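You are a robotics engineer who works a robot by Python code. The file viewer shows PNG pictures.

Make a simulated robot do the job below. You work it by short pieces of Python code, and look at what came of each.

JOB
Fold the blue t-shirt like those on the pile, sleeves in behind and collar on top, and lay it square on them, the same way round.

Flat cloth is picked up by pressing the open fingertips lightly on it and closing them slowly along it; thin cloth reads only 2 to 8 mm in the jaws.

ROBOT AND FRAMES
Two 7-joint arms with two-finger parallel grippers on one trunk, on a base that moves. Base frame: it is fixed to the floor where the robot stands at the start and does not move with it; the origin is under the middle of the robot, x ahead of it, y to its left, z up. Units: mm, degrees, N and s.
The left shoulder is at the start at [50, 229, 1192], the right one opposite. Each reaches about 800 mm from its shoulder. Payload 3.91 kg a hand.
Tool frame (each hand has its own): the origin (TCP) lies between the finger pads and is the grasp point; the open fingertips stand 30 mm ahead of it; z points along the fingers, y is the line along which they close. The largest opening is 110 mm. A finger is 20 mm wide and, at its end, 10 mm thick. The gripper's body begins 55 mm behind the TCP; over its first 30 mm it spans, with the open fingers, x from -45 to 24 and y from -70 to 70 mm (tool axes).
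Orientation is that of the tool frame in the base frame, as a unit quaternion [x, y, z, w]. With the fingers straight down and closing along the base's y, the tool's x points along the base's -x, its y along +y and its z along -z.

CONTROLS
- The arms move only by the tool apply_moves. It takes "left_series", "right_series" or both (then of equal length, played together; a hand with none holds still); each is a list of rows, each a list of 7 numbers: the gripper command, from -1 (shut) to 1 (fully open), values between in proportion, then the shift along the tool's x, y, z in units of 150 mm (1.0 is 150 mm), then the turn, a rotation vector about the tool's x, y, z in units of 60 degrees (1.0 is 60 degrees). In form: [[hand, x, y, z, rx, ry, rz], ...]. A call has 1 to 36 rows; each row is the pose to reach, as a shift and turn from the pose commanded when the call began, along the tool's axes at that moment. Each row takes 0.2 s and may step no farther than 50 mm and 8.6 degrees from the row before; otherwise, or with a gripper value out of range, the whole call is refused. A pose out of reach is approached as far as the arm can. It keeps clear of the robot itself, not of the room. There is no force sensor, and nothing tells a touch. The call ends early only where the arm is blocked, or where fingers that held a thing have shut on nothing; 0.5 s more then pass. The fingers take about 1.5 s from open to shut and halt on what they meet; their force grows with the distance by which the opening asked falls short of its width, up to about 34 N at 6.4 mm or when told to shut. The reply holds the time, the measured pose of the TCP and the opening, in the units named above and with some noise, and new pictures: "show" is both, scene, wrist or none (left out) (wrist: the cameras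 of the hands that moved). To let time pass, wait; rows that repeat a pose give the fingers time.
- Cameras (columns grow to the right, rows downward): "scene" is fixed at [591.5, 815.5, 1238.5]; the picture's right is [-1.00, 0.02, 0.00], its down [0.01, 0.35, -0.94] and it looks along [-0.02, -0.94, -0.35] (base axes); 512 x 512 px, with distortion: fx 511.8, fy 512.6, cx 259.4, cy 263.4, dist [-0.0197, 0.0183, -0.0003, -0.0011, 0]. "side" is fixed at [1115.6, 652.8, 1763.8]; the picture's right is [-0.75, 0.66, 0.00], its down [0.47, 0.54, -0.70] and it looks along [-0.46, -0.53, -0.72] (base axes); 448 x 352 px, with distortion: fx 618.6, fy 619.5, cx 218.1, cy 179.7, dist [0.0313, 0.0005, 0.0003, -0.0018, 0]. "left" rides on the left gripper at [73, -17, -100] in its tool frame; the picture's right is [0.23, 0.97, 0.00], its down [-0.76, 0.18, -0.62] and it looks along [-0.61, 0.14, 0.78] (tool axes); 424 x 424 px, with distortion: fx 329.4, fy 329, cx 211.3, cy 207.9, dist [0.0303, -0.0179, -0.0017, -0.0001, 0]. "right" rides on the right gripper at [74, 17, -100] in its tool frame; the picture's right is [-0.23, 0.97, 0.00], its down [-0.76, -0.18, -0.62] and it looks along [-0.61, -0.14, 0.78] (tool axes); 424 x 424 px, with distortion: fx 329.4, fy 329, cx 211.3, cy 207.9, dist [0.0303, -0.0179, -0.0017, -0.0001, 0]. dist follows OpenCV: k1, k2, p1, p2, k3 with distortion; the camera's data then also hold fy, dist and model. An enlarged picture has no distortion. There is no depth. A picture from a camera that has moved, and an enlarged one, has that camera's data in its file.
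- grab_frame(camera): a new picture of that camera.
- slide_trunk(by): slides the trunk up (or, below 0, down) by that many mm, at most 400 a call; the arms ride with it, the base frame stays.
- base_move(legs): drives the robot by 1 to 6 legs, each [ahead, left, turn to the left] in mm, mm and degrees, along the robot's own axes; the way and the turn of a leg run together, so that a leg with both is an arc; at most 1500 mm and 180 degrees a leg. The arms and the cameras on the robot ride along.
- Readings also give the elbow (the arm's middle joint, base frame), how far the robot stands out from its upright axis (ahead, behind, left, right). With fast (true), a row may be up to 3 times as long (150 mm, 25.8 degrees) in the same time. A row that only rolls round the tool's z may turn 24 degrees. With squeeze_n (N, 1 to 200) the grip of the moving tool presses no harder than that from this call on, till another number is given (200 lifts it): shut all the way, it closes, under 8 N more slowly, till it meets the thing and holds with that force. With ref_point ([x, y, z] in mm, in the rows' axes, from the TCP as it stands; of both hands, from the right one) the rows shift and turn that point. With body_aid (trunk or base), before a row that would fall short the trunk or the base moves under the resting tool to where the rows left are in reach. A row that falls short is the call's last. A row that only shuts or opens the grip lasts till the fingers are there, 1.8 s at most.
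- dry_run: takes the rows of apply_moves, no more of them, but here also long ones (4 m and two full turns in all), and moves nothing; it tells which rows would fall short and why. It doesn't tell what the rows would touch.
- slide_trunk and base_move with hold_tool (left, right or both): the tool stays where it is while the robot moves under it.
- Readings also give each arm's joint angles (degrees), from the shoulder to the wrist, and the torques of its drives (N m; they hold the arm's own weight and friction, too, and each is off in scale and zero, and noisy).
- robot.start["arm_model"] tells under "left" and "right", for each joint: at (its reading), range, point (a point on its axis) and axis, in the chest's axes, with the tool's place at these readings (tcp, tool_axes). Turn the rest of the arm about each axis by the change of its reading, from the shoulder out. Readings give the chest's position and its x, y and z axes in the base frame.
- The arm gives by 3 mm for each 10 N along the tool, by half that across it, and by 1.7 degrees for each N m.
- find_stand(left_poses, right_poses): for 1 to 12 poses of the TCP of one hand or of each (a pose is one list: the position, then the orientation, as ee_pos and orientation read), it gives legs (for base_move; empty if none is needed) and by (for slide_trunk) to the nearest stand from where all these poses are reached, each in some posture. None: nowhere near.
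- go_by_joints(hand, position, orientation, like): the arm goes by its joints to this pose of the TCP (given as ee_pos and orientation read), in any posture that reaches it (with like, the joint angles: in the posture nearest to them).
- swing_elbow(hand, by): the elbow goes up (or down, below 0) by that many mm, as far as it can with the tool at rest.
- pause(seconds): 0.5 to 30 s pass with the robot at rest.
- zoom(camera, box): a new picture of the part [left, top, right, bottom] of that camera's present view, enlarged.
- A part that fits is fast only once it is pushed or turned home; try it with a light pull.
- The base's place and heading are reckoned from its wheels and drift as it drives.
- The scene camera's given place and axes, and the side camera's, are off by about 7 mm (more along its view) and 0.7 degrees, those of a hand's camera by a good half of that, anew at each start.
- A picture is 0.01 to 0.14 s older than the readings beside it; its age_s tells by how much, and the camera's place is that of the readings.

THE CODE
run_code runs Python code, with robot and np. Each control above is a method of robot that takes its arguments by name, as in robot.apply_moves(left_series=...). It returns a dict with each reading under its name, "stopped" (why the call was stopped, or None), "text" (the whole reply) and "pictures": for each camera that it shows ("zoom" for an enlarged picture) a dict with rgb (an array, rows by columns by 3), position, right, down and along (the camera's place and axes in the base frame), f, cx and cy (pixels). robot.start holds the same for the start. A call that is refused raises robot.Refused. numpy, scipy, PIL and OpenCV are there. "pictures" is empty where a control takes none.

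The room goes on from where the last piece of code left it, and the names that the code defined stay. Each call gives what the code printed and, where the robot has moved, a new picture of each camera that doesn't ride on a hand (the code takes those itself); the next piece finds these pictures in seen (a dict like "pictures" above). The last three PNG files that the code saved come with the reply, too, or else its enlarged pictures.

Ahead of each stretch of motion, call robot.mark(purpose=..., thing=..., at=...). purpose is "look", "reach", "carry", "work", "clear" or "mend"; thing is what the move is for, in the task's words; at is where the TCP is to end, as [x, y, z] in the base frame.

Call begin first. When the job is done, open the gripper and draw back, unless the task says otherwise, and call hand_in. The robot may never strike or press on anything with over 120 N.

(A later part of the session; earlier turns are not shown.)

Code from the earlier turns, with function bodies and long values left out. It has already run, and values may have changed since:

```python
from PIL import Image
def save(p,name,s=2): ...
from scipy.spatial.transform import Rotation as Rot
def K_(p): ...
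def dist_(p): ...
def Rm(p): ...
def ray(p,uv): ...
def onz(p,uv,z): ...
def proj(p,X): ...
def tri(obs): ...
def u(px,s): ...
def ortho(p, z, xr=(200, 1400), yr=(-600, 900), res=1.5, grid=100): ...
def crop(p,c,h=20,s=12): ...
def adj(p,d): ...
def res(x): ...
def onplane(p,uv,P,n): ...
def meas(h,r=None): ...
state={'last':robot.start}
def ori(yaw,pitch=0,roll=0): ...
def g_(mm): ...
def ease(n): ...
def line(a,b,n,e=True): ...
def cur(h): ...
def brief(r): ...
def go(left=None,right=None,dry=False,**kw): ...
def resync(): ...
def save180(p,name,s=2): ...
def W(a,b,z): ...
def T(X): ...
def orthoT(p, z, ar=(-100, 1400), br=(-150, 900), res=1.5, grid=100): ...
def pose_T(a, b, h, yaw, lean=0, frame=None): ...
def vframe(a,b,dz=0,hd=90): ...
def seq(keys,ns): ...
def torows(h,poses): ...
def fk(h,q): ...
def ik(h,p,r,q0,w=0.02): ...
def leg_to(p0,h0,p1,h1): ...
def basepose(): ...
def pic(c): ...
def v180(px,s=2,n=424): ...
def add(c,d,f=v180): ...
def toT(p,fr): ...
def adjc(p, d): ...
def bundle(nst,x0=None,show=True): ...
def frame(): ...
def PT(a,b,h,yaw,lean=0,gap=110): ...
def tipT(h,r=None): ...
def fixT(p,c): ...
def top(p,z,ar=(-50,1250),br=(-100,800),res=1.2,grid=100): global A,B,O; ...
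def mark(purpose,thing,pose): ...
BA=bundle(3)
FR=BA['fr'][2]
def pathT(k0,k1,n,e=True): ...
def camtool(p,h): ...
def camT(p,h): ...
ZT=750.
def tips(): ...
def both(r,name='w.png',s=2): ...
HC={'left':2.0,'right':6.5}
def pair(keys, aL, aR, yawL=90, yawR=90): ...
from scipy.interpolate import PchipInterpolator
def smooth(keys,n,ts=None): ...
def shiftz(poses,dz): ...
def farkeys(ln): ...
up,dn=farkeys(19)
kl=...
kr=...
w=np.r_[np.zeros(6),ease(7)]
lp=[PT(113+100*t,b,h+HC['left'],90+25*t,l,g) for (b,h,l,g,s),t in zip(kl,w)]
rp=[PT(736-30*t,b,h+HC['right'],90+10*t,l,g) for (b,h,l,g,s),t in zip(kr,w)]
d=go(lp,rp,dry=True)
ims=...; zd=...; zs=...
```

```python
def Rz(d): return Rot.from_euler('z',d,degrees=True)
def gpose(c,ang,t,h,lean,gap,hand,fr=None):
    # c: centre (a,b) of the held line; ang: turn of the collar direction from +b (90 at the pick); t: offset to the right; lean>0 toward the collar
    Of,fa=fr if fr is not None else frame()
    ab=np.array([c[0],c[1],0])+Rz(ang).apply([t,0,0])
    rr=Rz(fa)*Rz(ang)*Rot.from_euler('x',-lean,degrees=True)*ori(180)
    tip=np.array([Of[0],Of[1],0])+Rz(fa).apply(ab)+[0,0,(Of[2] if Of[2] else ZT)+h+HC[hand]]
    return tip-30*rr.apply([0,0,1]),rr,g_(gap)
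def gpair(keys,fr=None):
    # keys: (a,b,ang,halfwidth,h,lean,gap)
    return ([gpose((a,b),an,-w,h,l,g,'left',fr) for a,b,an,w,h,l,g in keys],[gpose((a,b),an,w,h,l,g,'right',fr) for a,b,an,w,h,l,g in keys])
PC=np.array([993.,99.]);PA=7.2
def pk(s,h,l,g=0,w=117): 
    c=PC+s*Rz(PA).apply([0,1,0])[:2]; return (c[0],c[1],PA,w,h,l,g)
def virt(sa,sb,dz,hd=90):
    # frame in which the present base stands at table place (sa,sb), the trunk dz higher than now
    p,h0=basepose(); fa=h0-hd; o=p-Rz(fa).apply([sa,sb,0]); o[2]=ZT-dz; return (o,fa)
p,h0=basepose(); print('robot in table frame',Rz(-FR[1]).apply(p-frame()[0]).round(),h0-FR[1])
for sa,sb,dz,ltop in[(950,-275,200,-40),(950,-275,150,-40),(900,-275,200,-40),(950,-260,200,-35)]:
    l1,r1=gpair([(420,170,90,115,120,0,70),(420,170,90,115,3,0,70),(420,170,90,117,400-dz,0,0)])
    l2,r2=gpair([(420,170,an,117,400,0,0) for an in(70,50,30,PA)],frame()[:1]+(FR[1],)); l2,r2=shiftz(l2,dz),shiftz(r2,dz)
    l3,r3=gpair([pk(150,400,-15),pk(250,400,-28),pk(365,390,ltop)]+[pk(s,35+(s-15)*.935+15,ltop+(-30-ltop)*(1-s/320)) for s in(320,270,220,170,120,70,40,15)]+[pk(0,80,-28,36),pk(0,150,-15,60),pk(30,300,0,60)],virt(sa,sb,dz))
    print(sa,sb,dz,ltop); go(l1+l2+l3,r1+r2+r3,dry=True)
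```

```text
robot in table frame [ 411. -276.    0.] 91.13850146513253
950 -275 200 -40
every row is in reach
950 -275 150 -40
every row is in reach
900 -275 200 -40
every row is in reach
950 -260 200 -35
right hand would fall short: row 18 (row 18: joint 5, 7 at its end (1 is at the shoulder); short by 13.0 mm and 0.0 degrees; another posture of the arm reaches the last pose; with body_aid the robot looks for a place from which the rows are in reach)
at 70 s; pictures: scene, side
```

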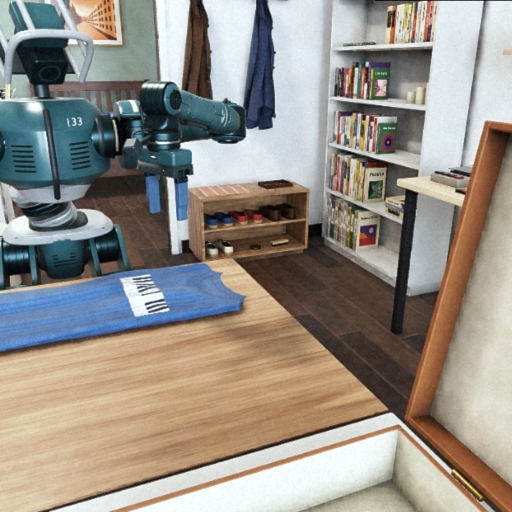

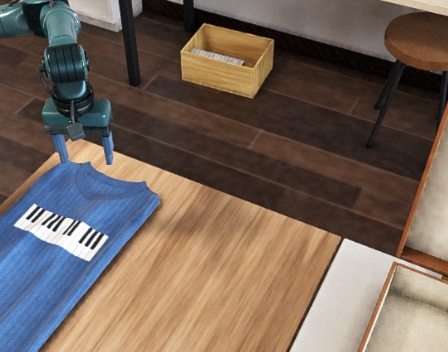

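```python
def smoothN(keys,n,ts):
    return PchipInterpolator(ts,np.array(keys,float))(np.clip(ease(n),0,1))
kl=smoothN([(213,240,200,115,76),(360,110,130,162,72),(415,59,55,179,70),(420,55,12,180,70)],14,[0,.5,.8,1])
kr=smoothN([(706,240,200,100,76),(510,272,130,158,72),(427,285,55,179,70),(420,286,12,180,70)],14,[0,.5,.8,1])
kl=list(kl)+[(420,55,h,180,70) for h in(6,2.5,.5)]; kr=list(kr)+[(420,286,h,180,70) for h in(6,2.5,.5)]
lp=[PT(a,b,h+HC['left'],y,0,g) for a,b,h,y,g in kl]; rp=[PT(a,b,h+HC['right'],y,0,g) for a,b,h,y,g in kr]
def maxstep(h,ps):
    ps=[cur(h)]+ps; return max(np.linalg.norm(b[0]-a[0]) for a,b in zip(ps,ps[1:])).round(1),max(np.degrees((a[1].inv()*b[1]).magnitude()) for a,b in zip(ps,ps[1:])).round(1)
print(maxstep('left',lp),maxstep('right',rp))
d=go(lp,rp,dry=True)
if 'every row is in reach' in d['text']:
    mark('reach','blue t-shirt (half-way line, both edges)',rp[-1])
    r=go(lp,rp,show='wrist',fast=bool(max(maxstep('left',lp)[1],maxstep('right',rp)[1])>8.5)); tips(); both(r)
    zs=robot.zoom(camera='scene',box=[0,220,160,380])['pictures']['zoom']; save(zs,'z1.png',2)
```

```text
(np.float64(35.7), np.float64(7.8)) (np.float64(38.2), np.float64(9.6))
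every row is in reach
t 73.8 stopped None base [1129.7, -571.5, 111.8] chest [1126.9, -571.0, 1051.5]
  left [1022.1, -259.2, 783.8] cmd [1021.7 -258.9  782.5] gap 69.0 elbow [737.1, -342.9, 1020.0] q [84.8, 12.7, -99.9, 110.7, -98.8, 81.5, 98.2] tau [9.98, 0.27, 5.76, 1.42, -0.14, -0.09, 0.07]
  right [940.0, -42.9, 789.0] cmd [940.2 -42.8 787. ] gap 68.2 elbow [1218.8, -149.1, 1012.0] q [82.9, 5.9, -92.1, 56.8, -94.2, 83.9, 52.2] tau [13.96, 0.1, 4.54, 0.59, 0.04, -0.18, 0.18]
[]
tips [420.2  54.7   3.8] [419.7 285.9   9. ]
at 74 s; pictures: scene, side, w.png, z1.png
```

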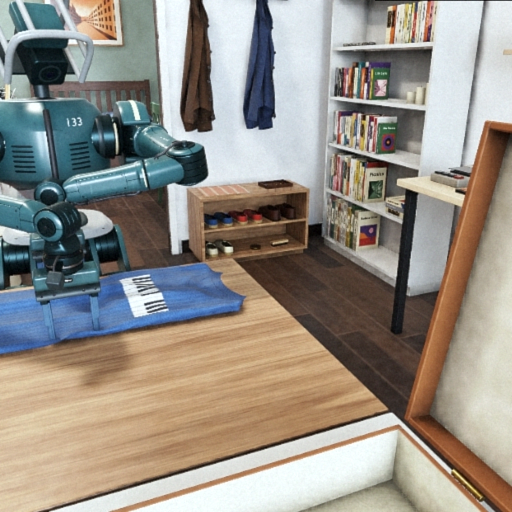

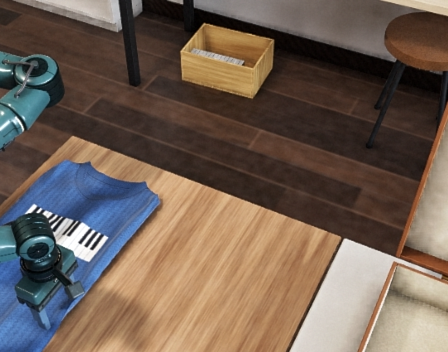

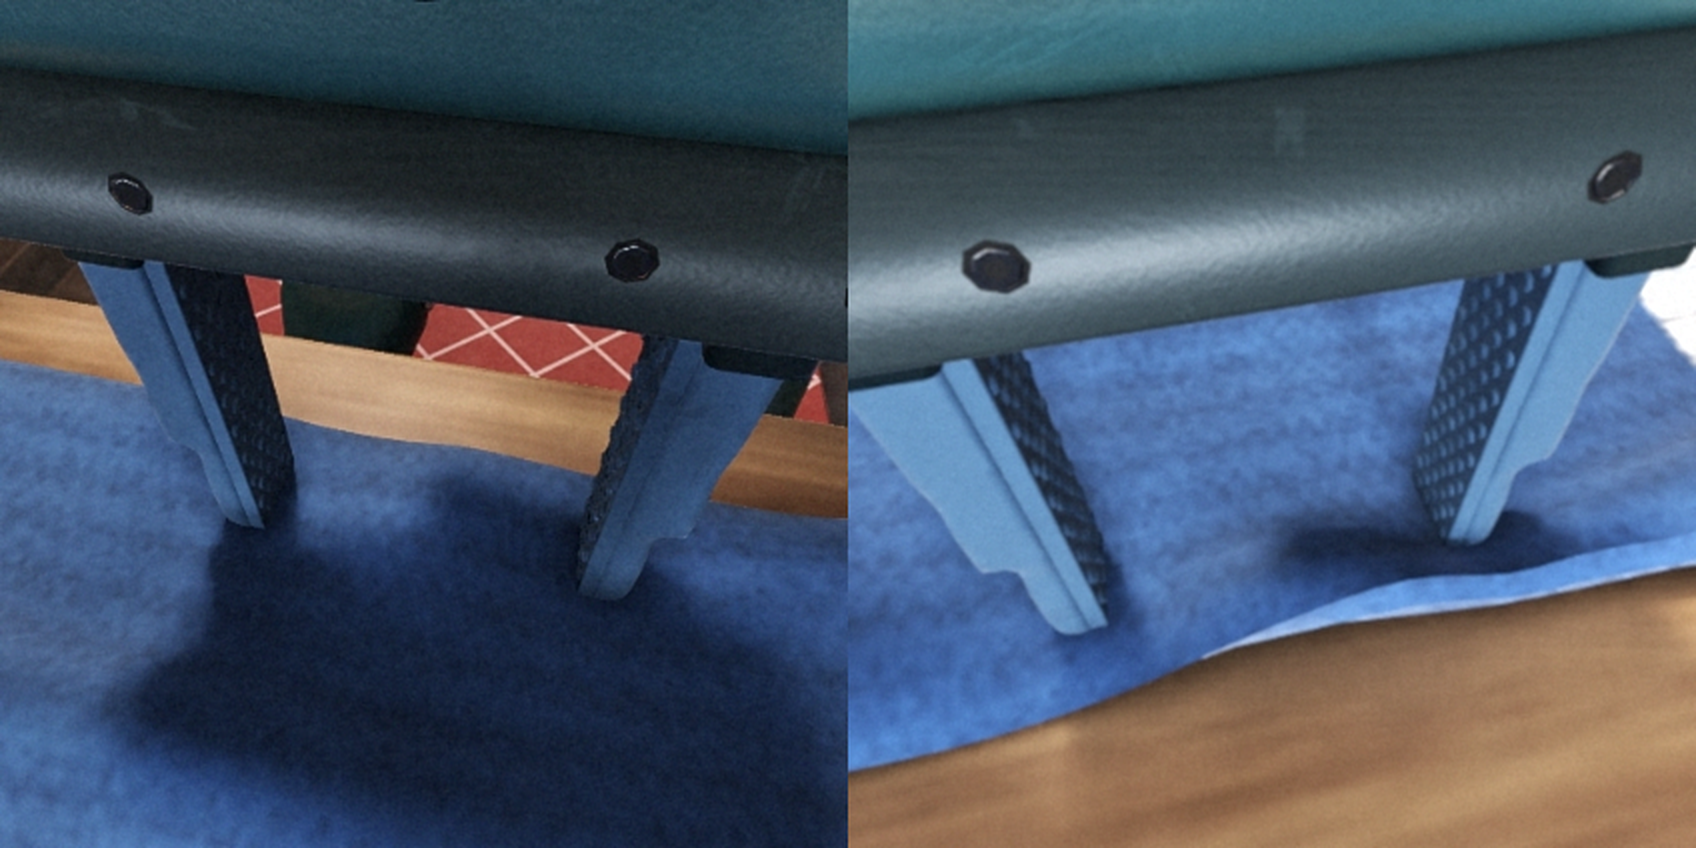

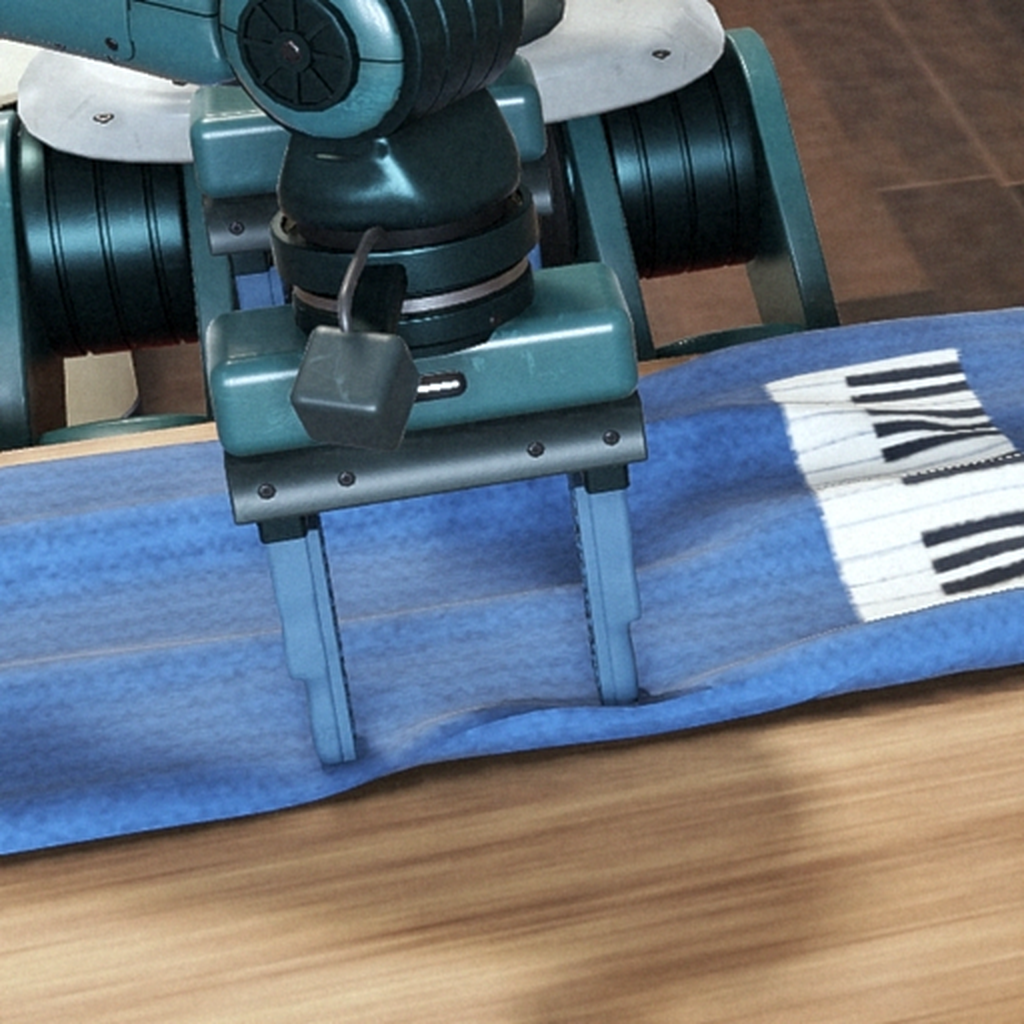

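```python
gs=[63,57,51,45,39,33,27,21,15,0,0,0]
lp=[PT(420,55,HC['left']+.4-.12*min(i,9),180,0,g) for i,g in enumerate(gs)]
rp=[PT(420,286,HC['right']+.6-.06*min(i,9),180,0,g) for i,g in enumerate(gs)]
mark('work','blue t-shirt (pinch the half-way line)',rp[-1])
r=go(lp,rp,show='wrist'); tips(); both(r)
zs=robot.zoom(camera='scene',box=[0,240,160,400])['pictures']['zoom']; save(zs,'z1.png',2)
zr=robot.zoom(camera='right',box=[120,40,300,220])['pictures']['zoom']; save180(zr,'z2.png',2)
```

```text
t 83.6 stopped None base [1129.7, -571.5, 111.8] chest [1126.8, -571.1, 1051.4]
  left [1022.2, -258.7, 783.8] cmd [1021.7 -258.9  781.3] gap 6.9 elbow [737.8, -343.1, 1020.1] q [84.8, 12.6, -99.8, 110.4, -98.6, 81.7, 97.8] tau [9.3, 0.27, 5.4, 1.11, -0.08, -0.24, 0.06]
  right [939.4, -43.2, 789.2] cmd [940.2 -42.8 786.6] gap 7.4 elbow [1218.8, -149.1, 1012.0] q [82.9, 5.9, -91.9, 56.7, -94.1, 83.9, 52.0] tau [13.99, 0.64, 4.61, 0.14, -0.28, -0.31, 0.15]
[]
tips [420.5  55.    3.8] [418.9 285.8   9.2]
at 86 s; pictures: scene, side, w.png, z1.png, z2.png
```

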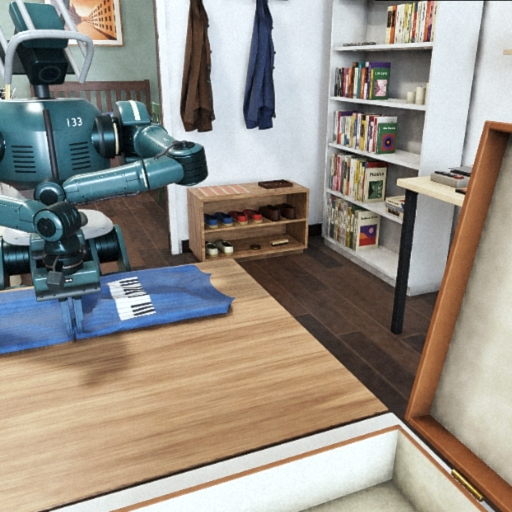

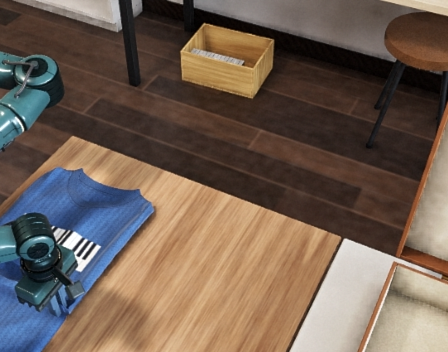

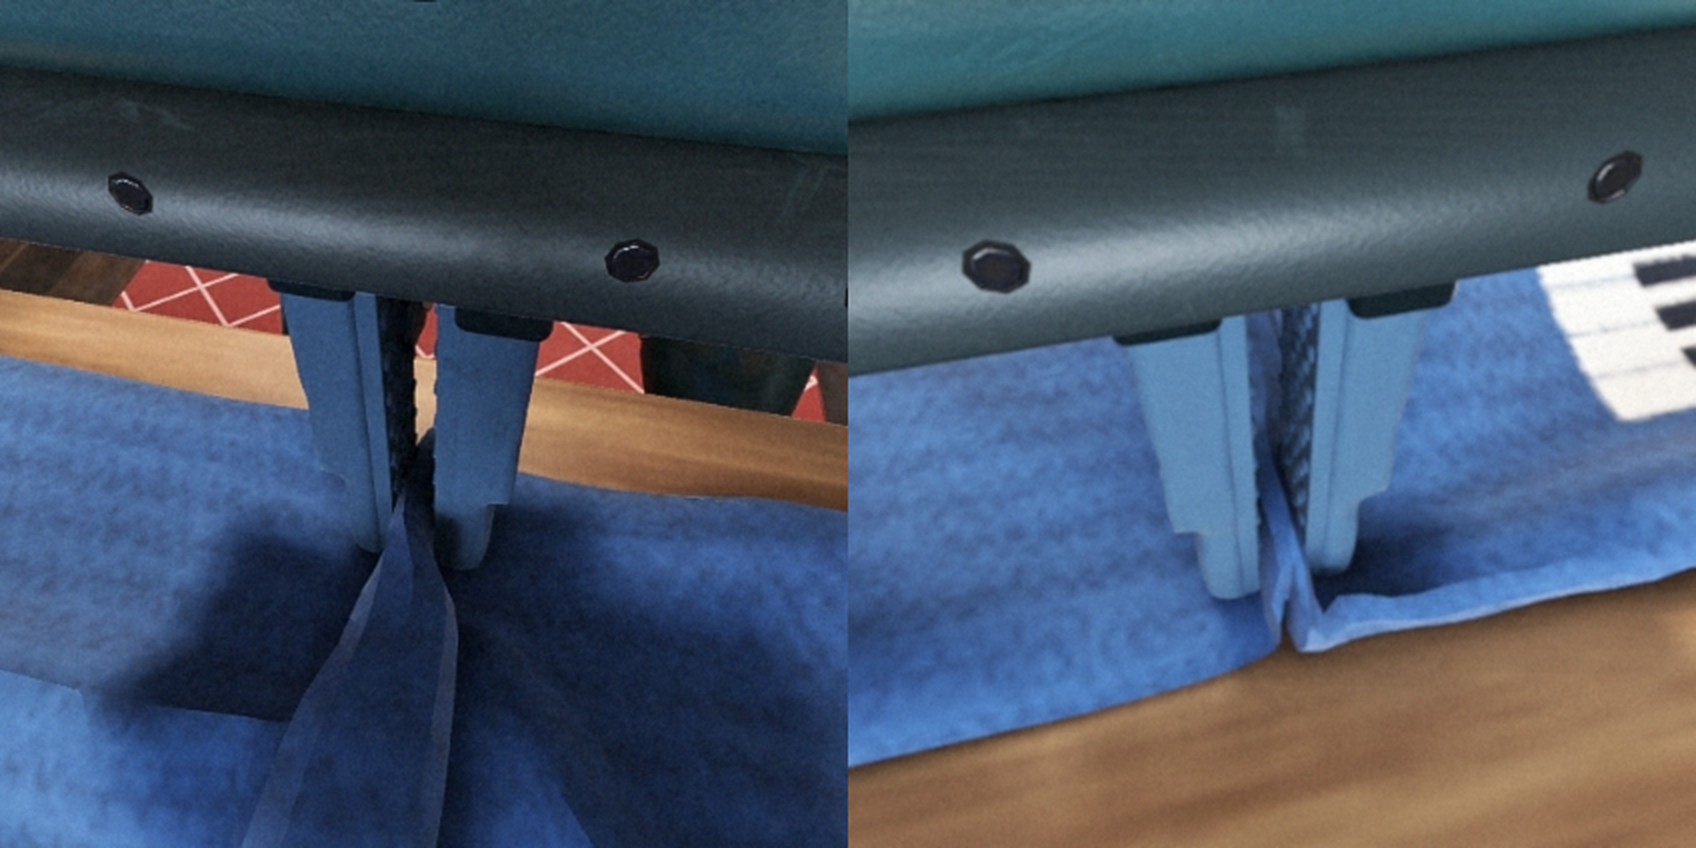

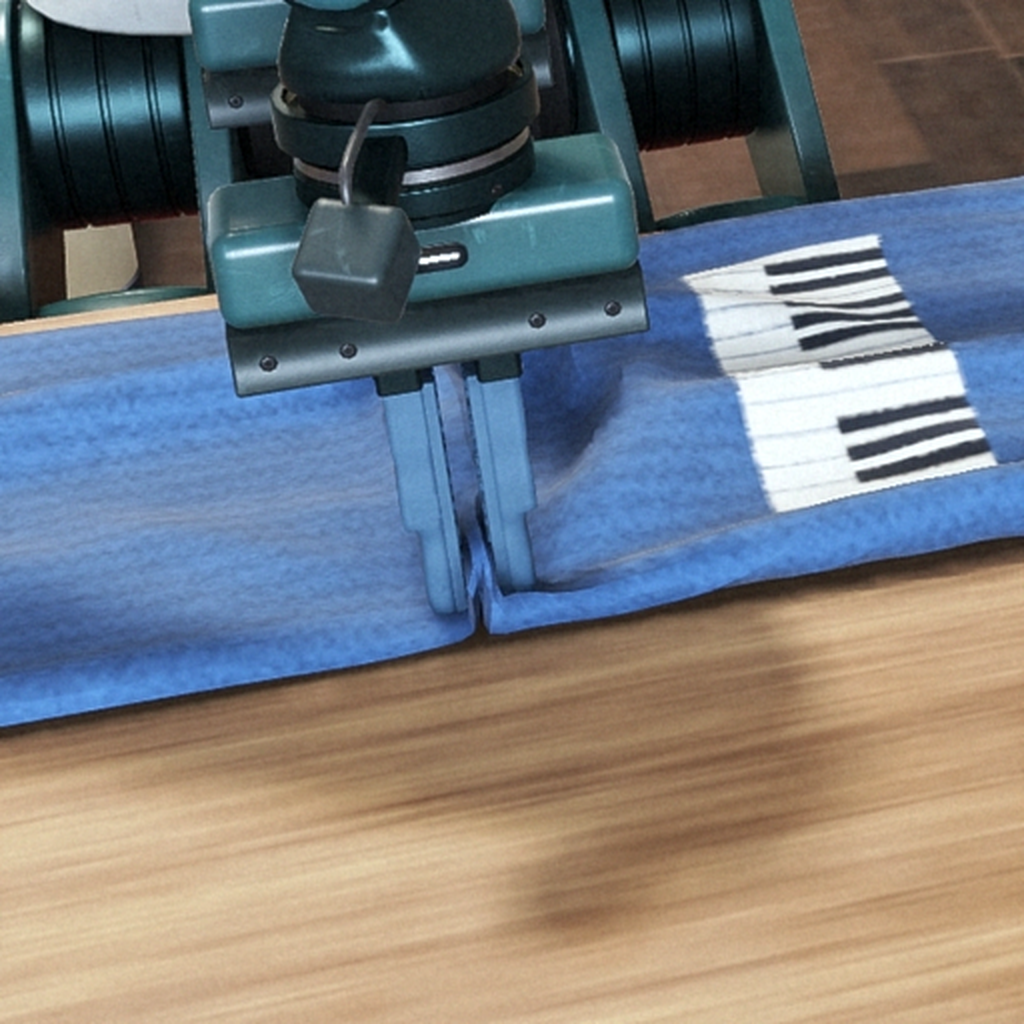

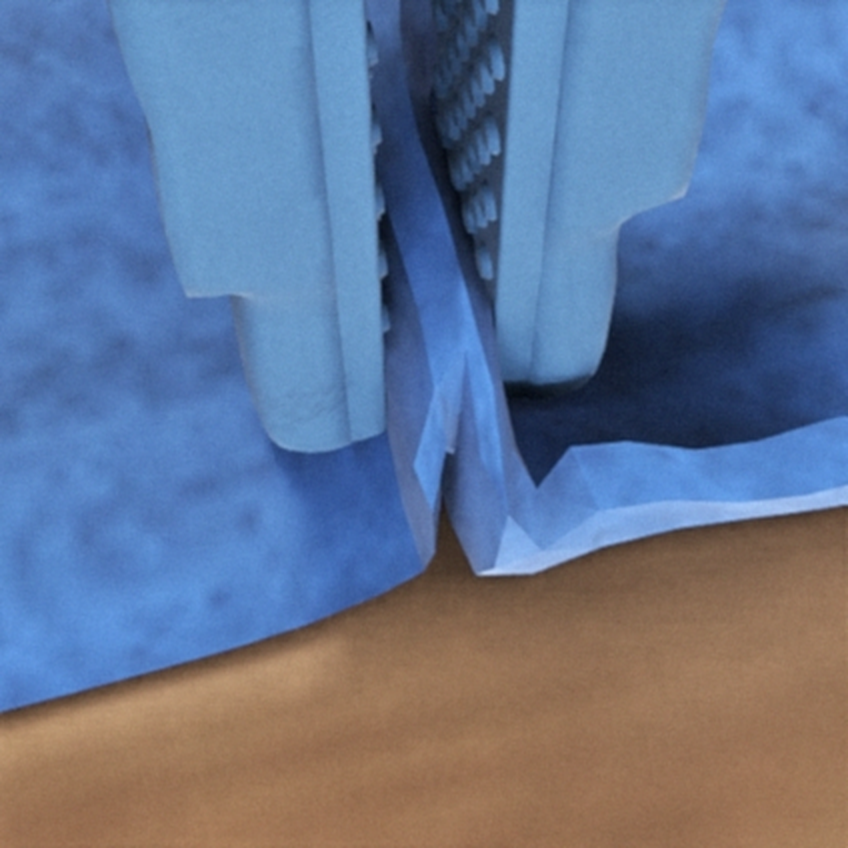

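```python
ks=smoothN([(420,170.5,90,115.5,0,0,0),(420,170.5,90,117,40,0,0),(420,170.5,90,117.5,215,0,0)],13,[0,.2,1])
lp,rp=gpair(ks)
print(maxstep('left',lp),maxstep('right',rp))
d=go(lp,rp,dry=True)
if 'every row is in reach' in d['text']:
    mark('work','blue t-shirt (fold in half by lifting its middle)',gpair([(420,170.5,90,117.5,395,0,0)])[1][0])
    r=go(lp,rp,show='wrist'); tips(); both(r)
    zs=robot.zoom(camera='scene',box=[0,170,220,390])['pictures']['zoom']; save(zs,'z1.png',2)
```

```text
(np.float64(21.4), np.float64(0.0)) (np.float64(21.4), np.float64(0.0))
every row is in reach
t 92.2 stopped None base [1129.7, -571.5, 111.8] chest [1126.9, -570.3, 1051.3]
  left [1022.0, -260.8, 996.5] cmd [1022.4 -260.8  997. ] gap 6.8 elbow [740.9, -351.1, 1129.9] q [104.2, 12.5, -78.3, 107.1, -72.1, 99.8, 96.5] tau [11.64, 1.46, 7.36, -1.05, -0.07, 0.06, 0.08]
  right [939.8, -40.4, 1001.3] cmd [ 939.5  -40.9 1001.5] gap 7.0 elbow [1206.8, -159.0, 1120.2] q [102.3, 3.2, -83.4, 49.9, -84.6, 103.4, 49.1] tau [17.08, 1.39, 5.32, -0.3, -0.05, -0.05, 0.1]
[]
tips [419.5  53.1 216.5] [420.3 288.2 221.3]
at 94 s; pictures: scene, side, w.png, z1.png
```

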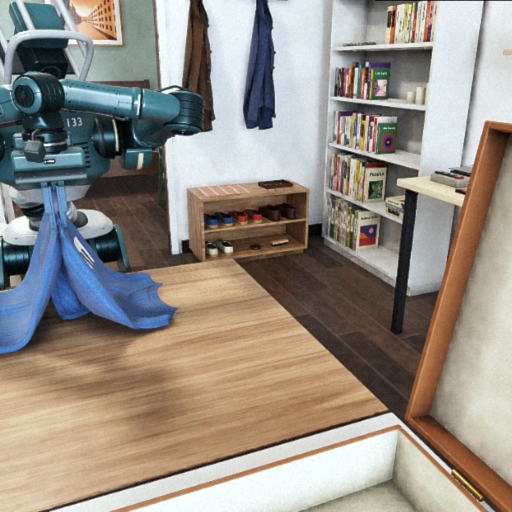

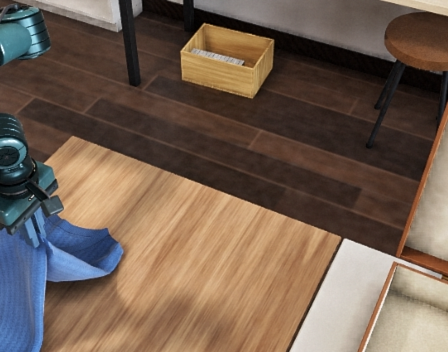

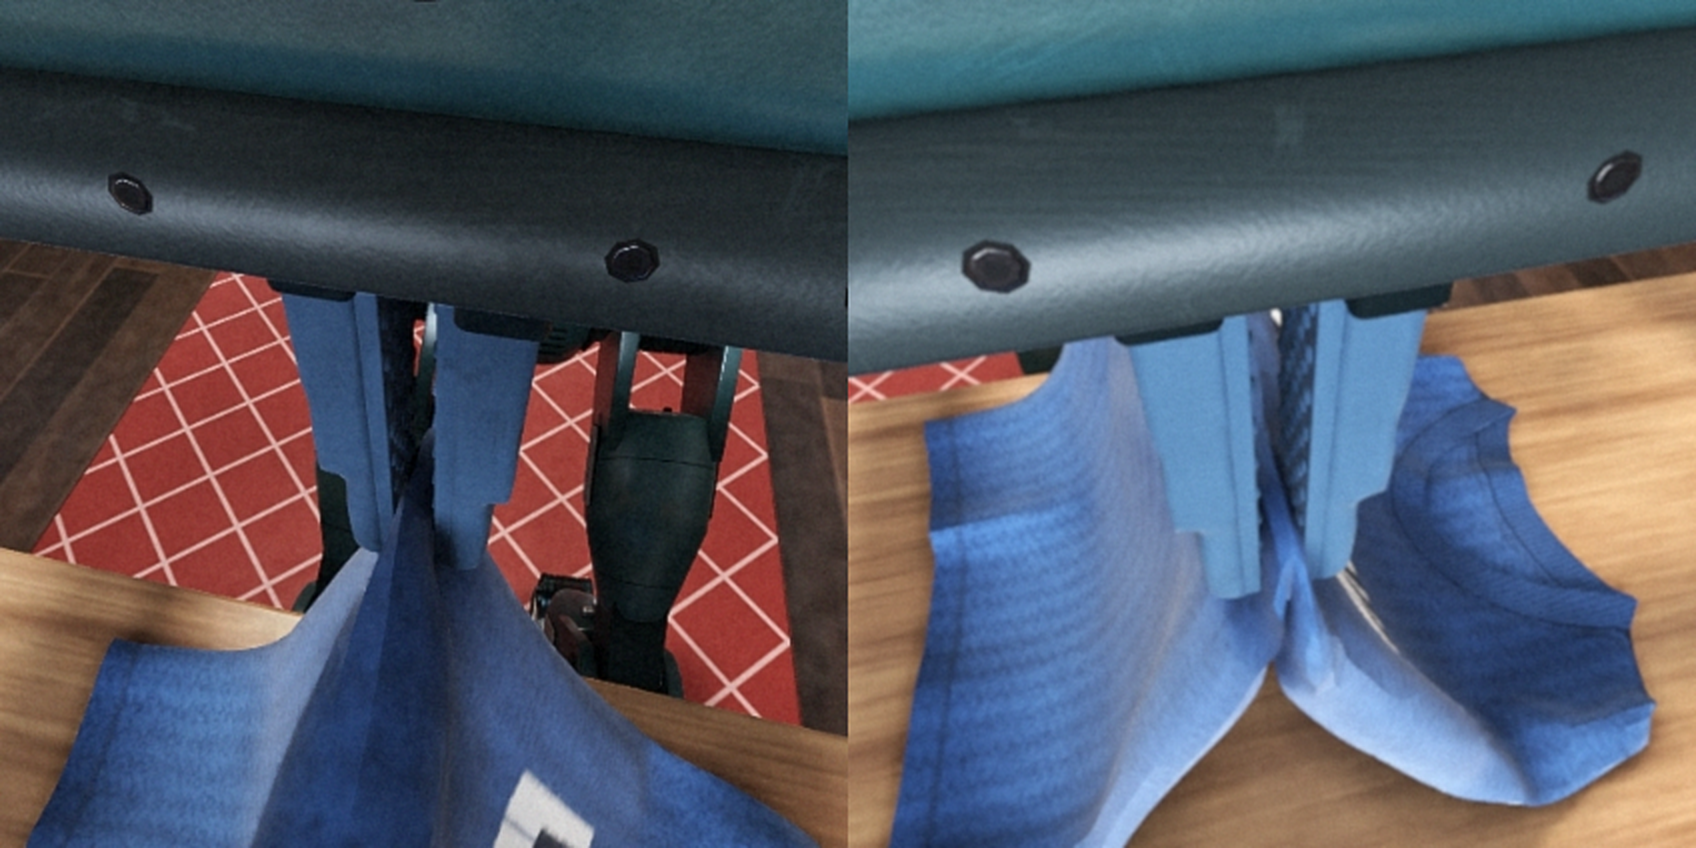

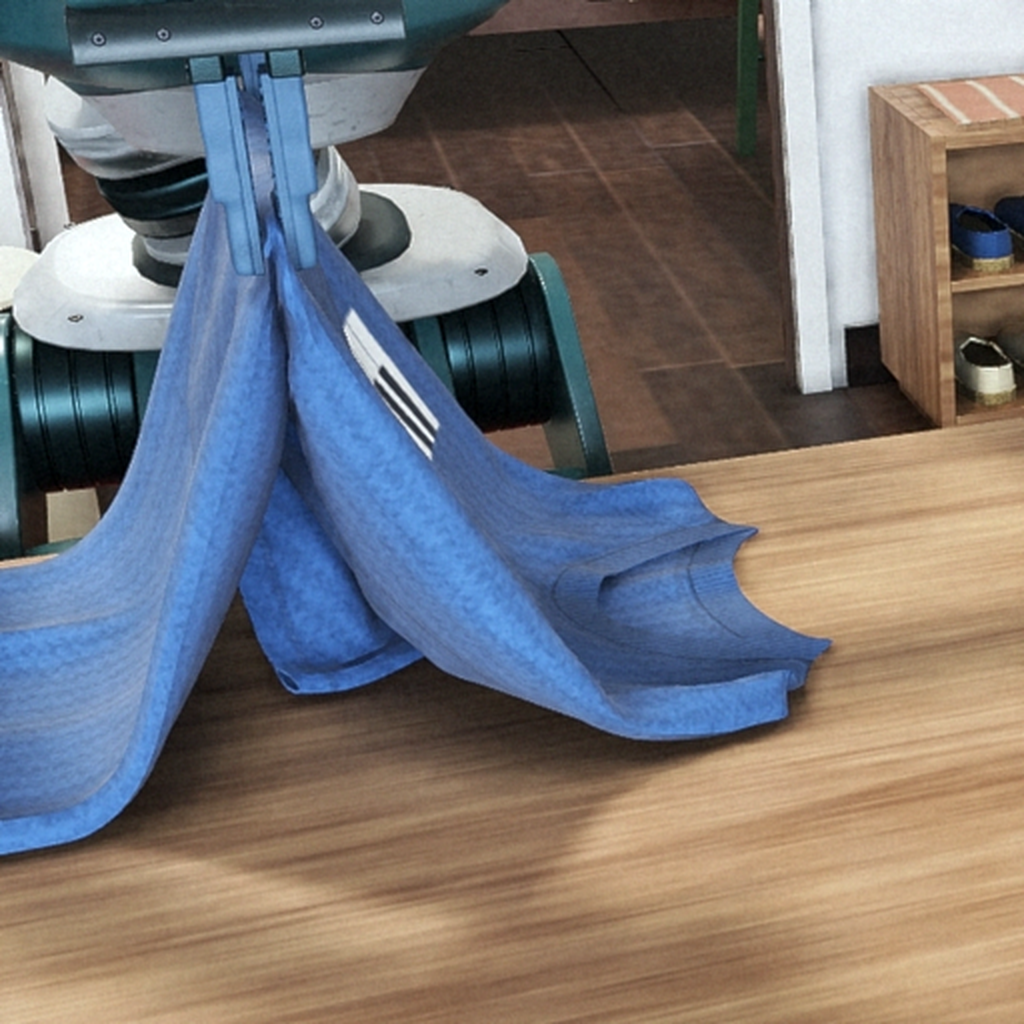

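```python
r=robot.slide_trunk(by=185); state['last']=r; resync(); brief(r); tips()
P={h:pic(h) for h in('left','right')}; both(P)
zs=robot.zoom(camera='scene',box=[0,70,250,340])['pictures']['zoom']; save(zs,'z1.png',2)
```

```text
t 96.4 stopped None base [1129.7, -571.4, 111.8] chest [1126.5, -570.2, 1237.2]
  left [1022.3, -260.2, 1180.3] cmd [1022.3 -260.2 1180.3] gap 6.8 elbow [741.1, -351.0, 1317.1] q [104.4, 12.6, -79.0, 107.2, -72.0, 99.1, 96.4] tau [12.32, 0.86, 7.71, -1.21, 0.01, 0.13, 0.05]
  right [939.5, -40.0, 1184.7] cmd [ 939.5  -40.  1184.7] gap 7.0 elbow [1206.9, -158.9, 1306.2] q [102.4, 3.3, -84.2, 50.0, -84.1, 102.8, 49.1] tau [17.62, 1.22, 5.61, -0.76, 0.02, 0.01, 0.08]
tips [420.   53.6 400.3] [420.1 288.7 404.7]
at 97 s; pictures: scene, side, w.png, z1.png
```

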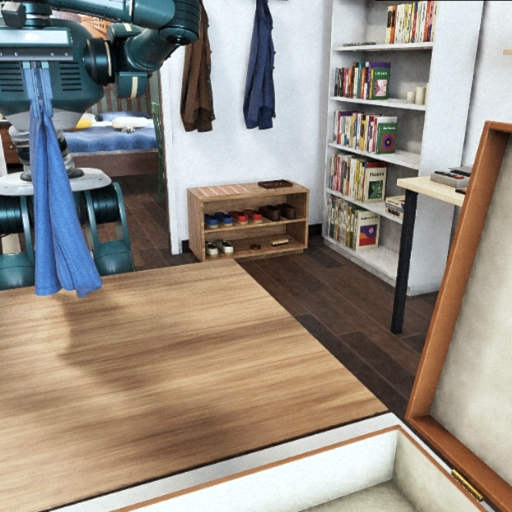

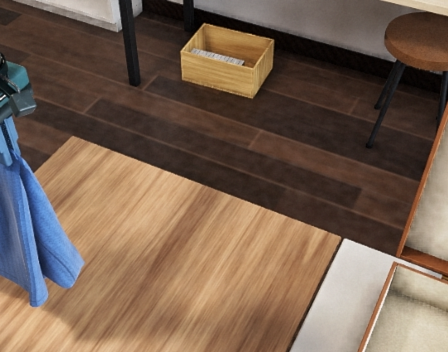

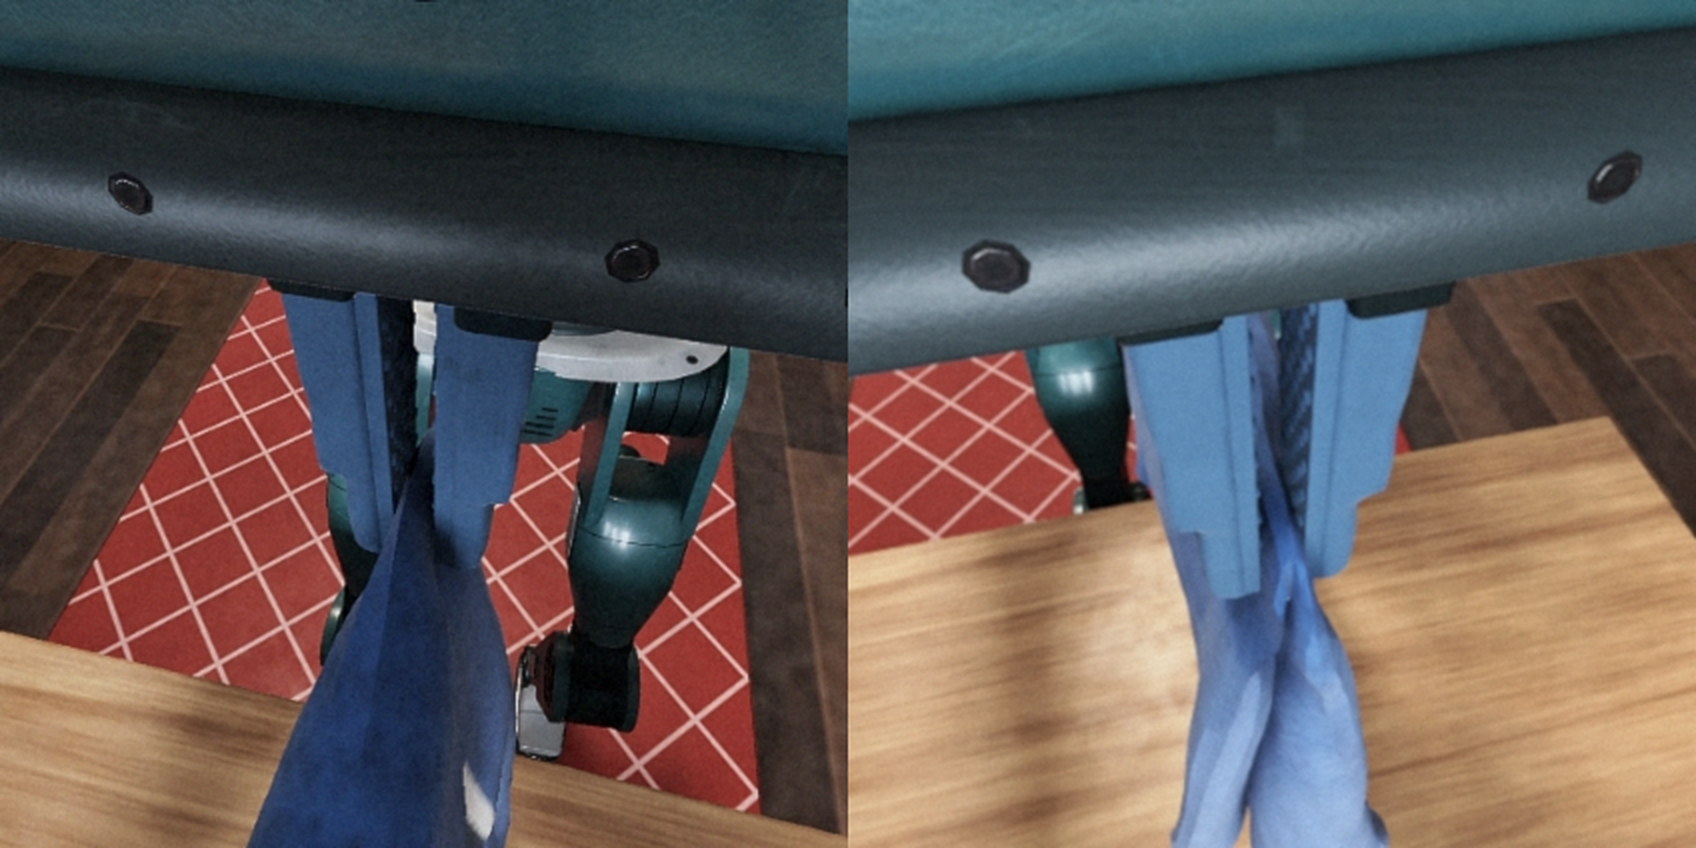

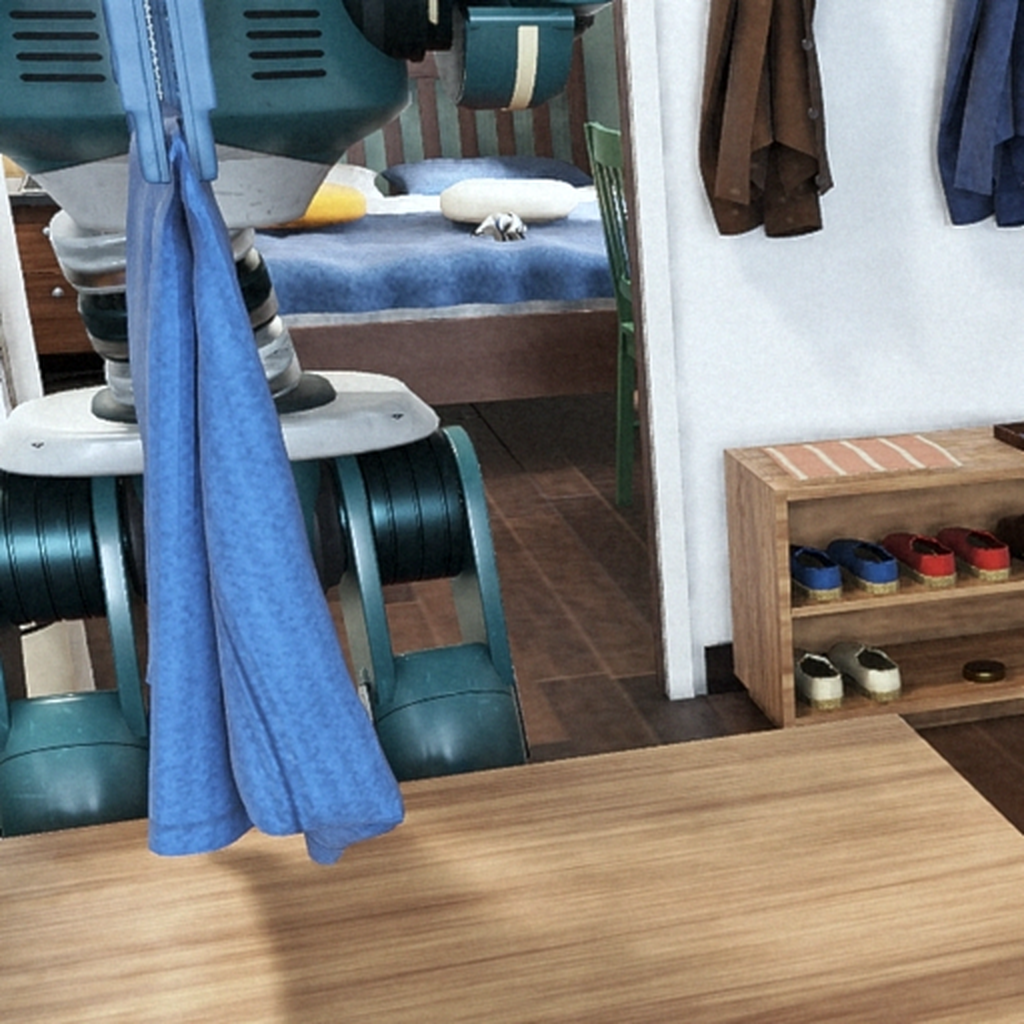

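```python
ks=smoothN([(420,171,90,117.5,398,0,0),(440,185,PA,117.5,402,-8,0)],18,[0,1])
lp,rp=gpair(ks)
print(maxstep('left',lp),maxstep('right',rp))
d=go(lp,rp,dry=True)
if 'every row is in reach' in d['text']:
    mark('carry','folded blue t-shirt (to the pile)',gpair([pk(15,50,-30)])[1][0])
    r=go(lp,rp,show='wrist'); tips(); both(r)
    zs=robot.zoom(camera='scene',box=[0,60,250,330])['pictures']['zoom']; save(zs,'z1.png',2)
    zd=robot.zoom(camera='side',box=[0,60,200,352])['pictures']['zoom']; save(zd,'z2.png',2)
```

```text
(np.float64(11.7), np.float64(6.0)) (np.float64(13.1), np.float64(6.0))
every row is in reach
t 101.2 stopped None base [1129.7, -571.5, 111.8] chest [1126.6, -570.3, 1237.6]
  left [892.7, -189.6, 1183.8] cmd [ 892.7 -188.8 1183.7] gap 6.6 elbow [677.1, -401.0, 1315.0] q [105.3, 27.6, -83.9, 101.3, -81.8, 98.8, -9.3] tau [12.39, 0.25, 8.12, -1.22, -0.12, -0.03, 0.01]
  right [1101.0, -79.9, 1188.8] cmd [1100.4  -79.  1188.2] gap 6.9 elbow [1402.1, -146.9, 1301.9] q [104.4, 39.8, -83.1, 101.2, -82.8, 98.9, 146.3] tau [13.21, 0.75, 7.15, -0.94, -0.14, -0.09, 0.17]
[]
tips [323.2 169.5 404.1] [556.8 198.9 409.1]
at 102 s; pictures: scene, side, w.png, z1.png, z2.png
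```

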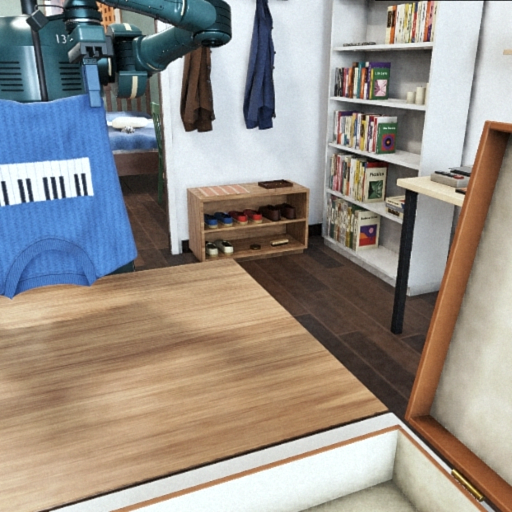

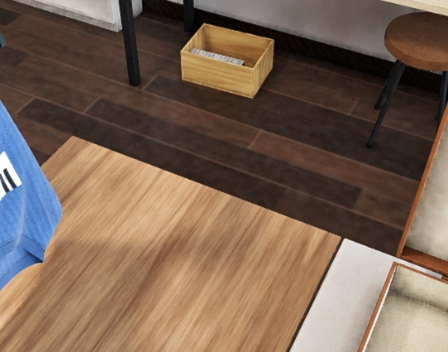

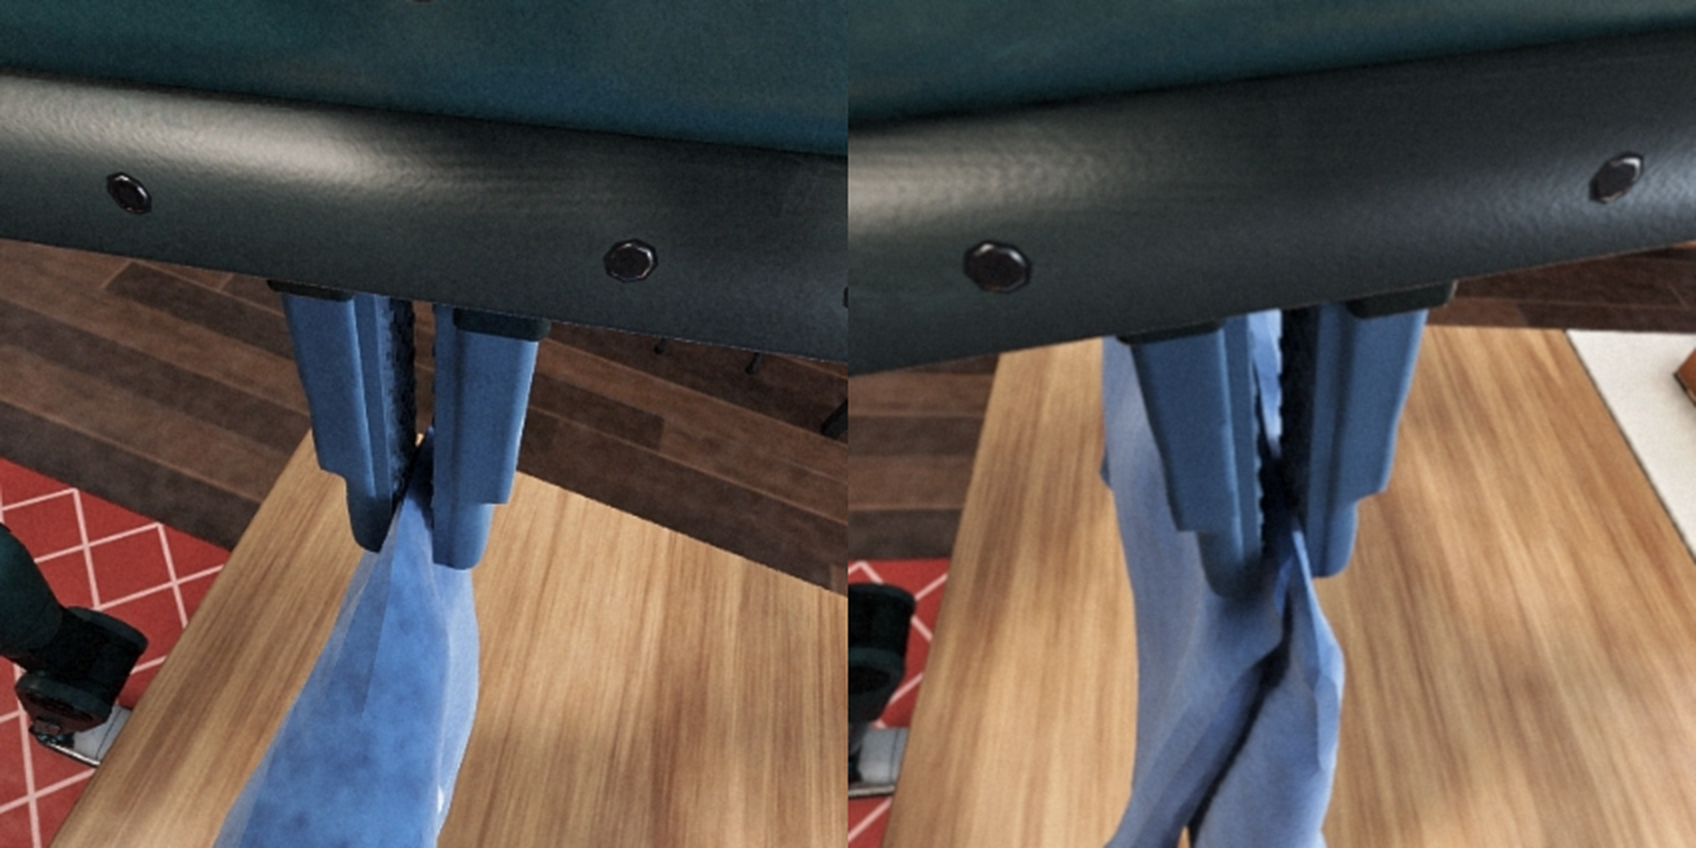

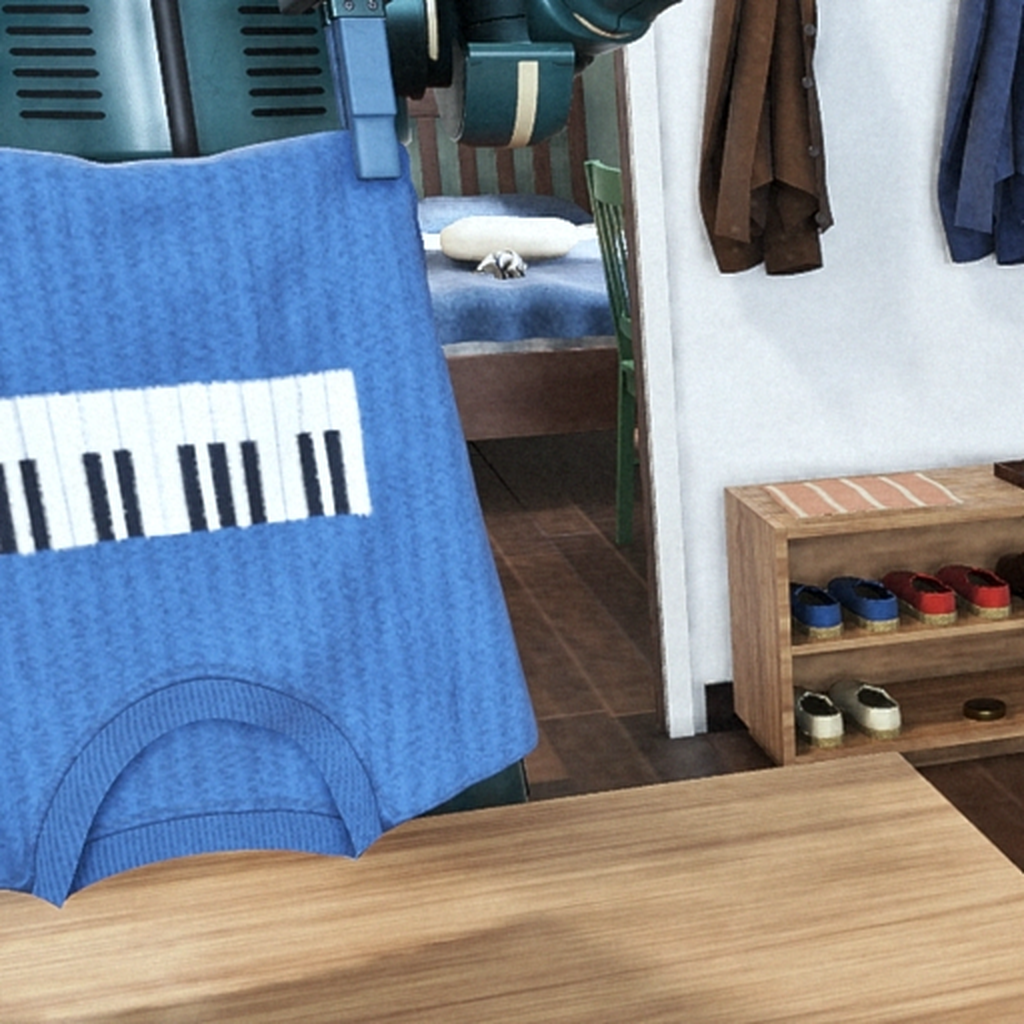

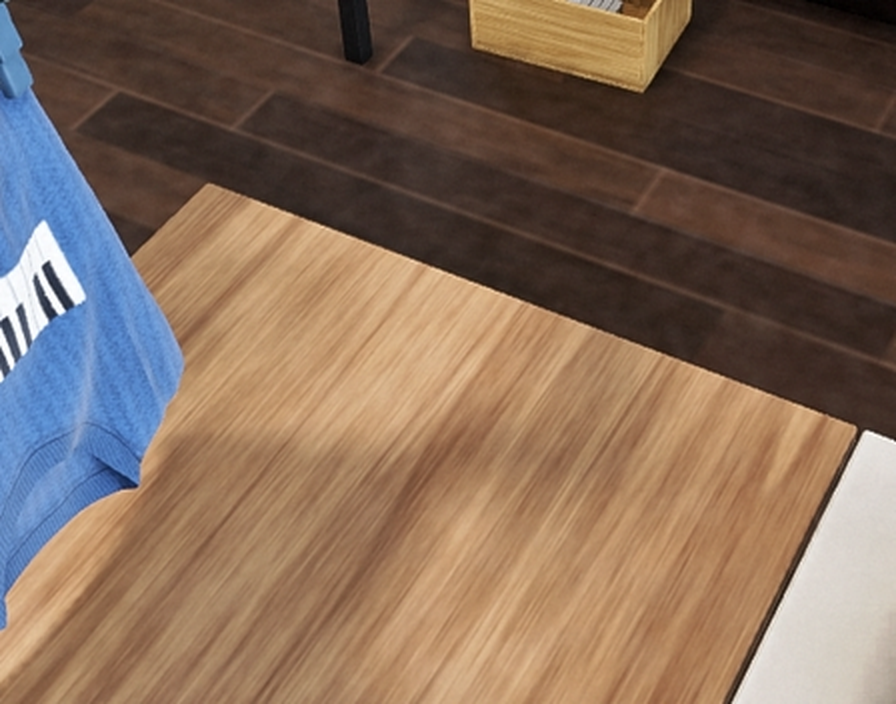

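```python
cs,cd=fixT(zs,'scene'),fixT(zd,'side')
def rel(X,c=(440,185)): v=Rz(-PA).apply(np.array(X)-[c[0],c[1],ZT]); return v.round(0)
for nm,a,b in[('collar tip',(358,856),(139,487)),('shoulder',(537,748),(184,368)),('piano a',(352,369),(46,221)),('piano b',(371,513),(86,302)),('collar tip2',(61,907),(3,628))]:
    X,e=tri([(cs,u(a,2)),(cd,u(b,2))]); print(nm,rel(X),e)
zr=robot.zoom(camera='right',box=[100,0,330,230])['pictures']['zoom']; save180(zr,'z1.png',2)
```

```text
collar tip [-55.  53.  75.] [0.1, 0.1]
shoulder [-153.   45.  112.] [3.3, 3.3]
piano a [-87.  17. 318.] [0.4, 0.4]
piano b [-84.  33. 248.] [0.8, 0.8]
collar tip2 [84. 22. 64.] [0.1, 0.1]
at 102 s; pictures: z1.png
```

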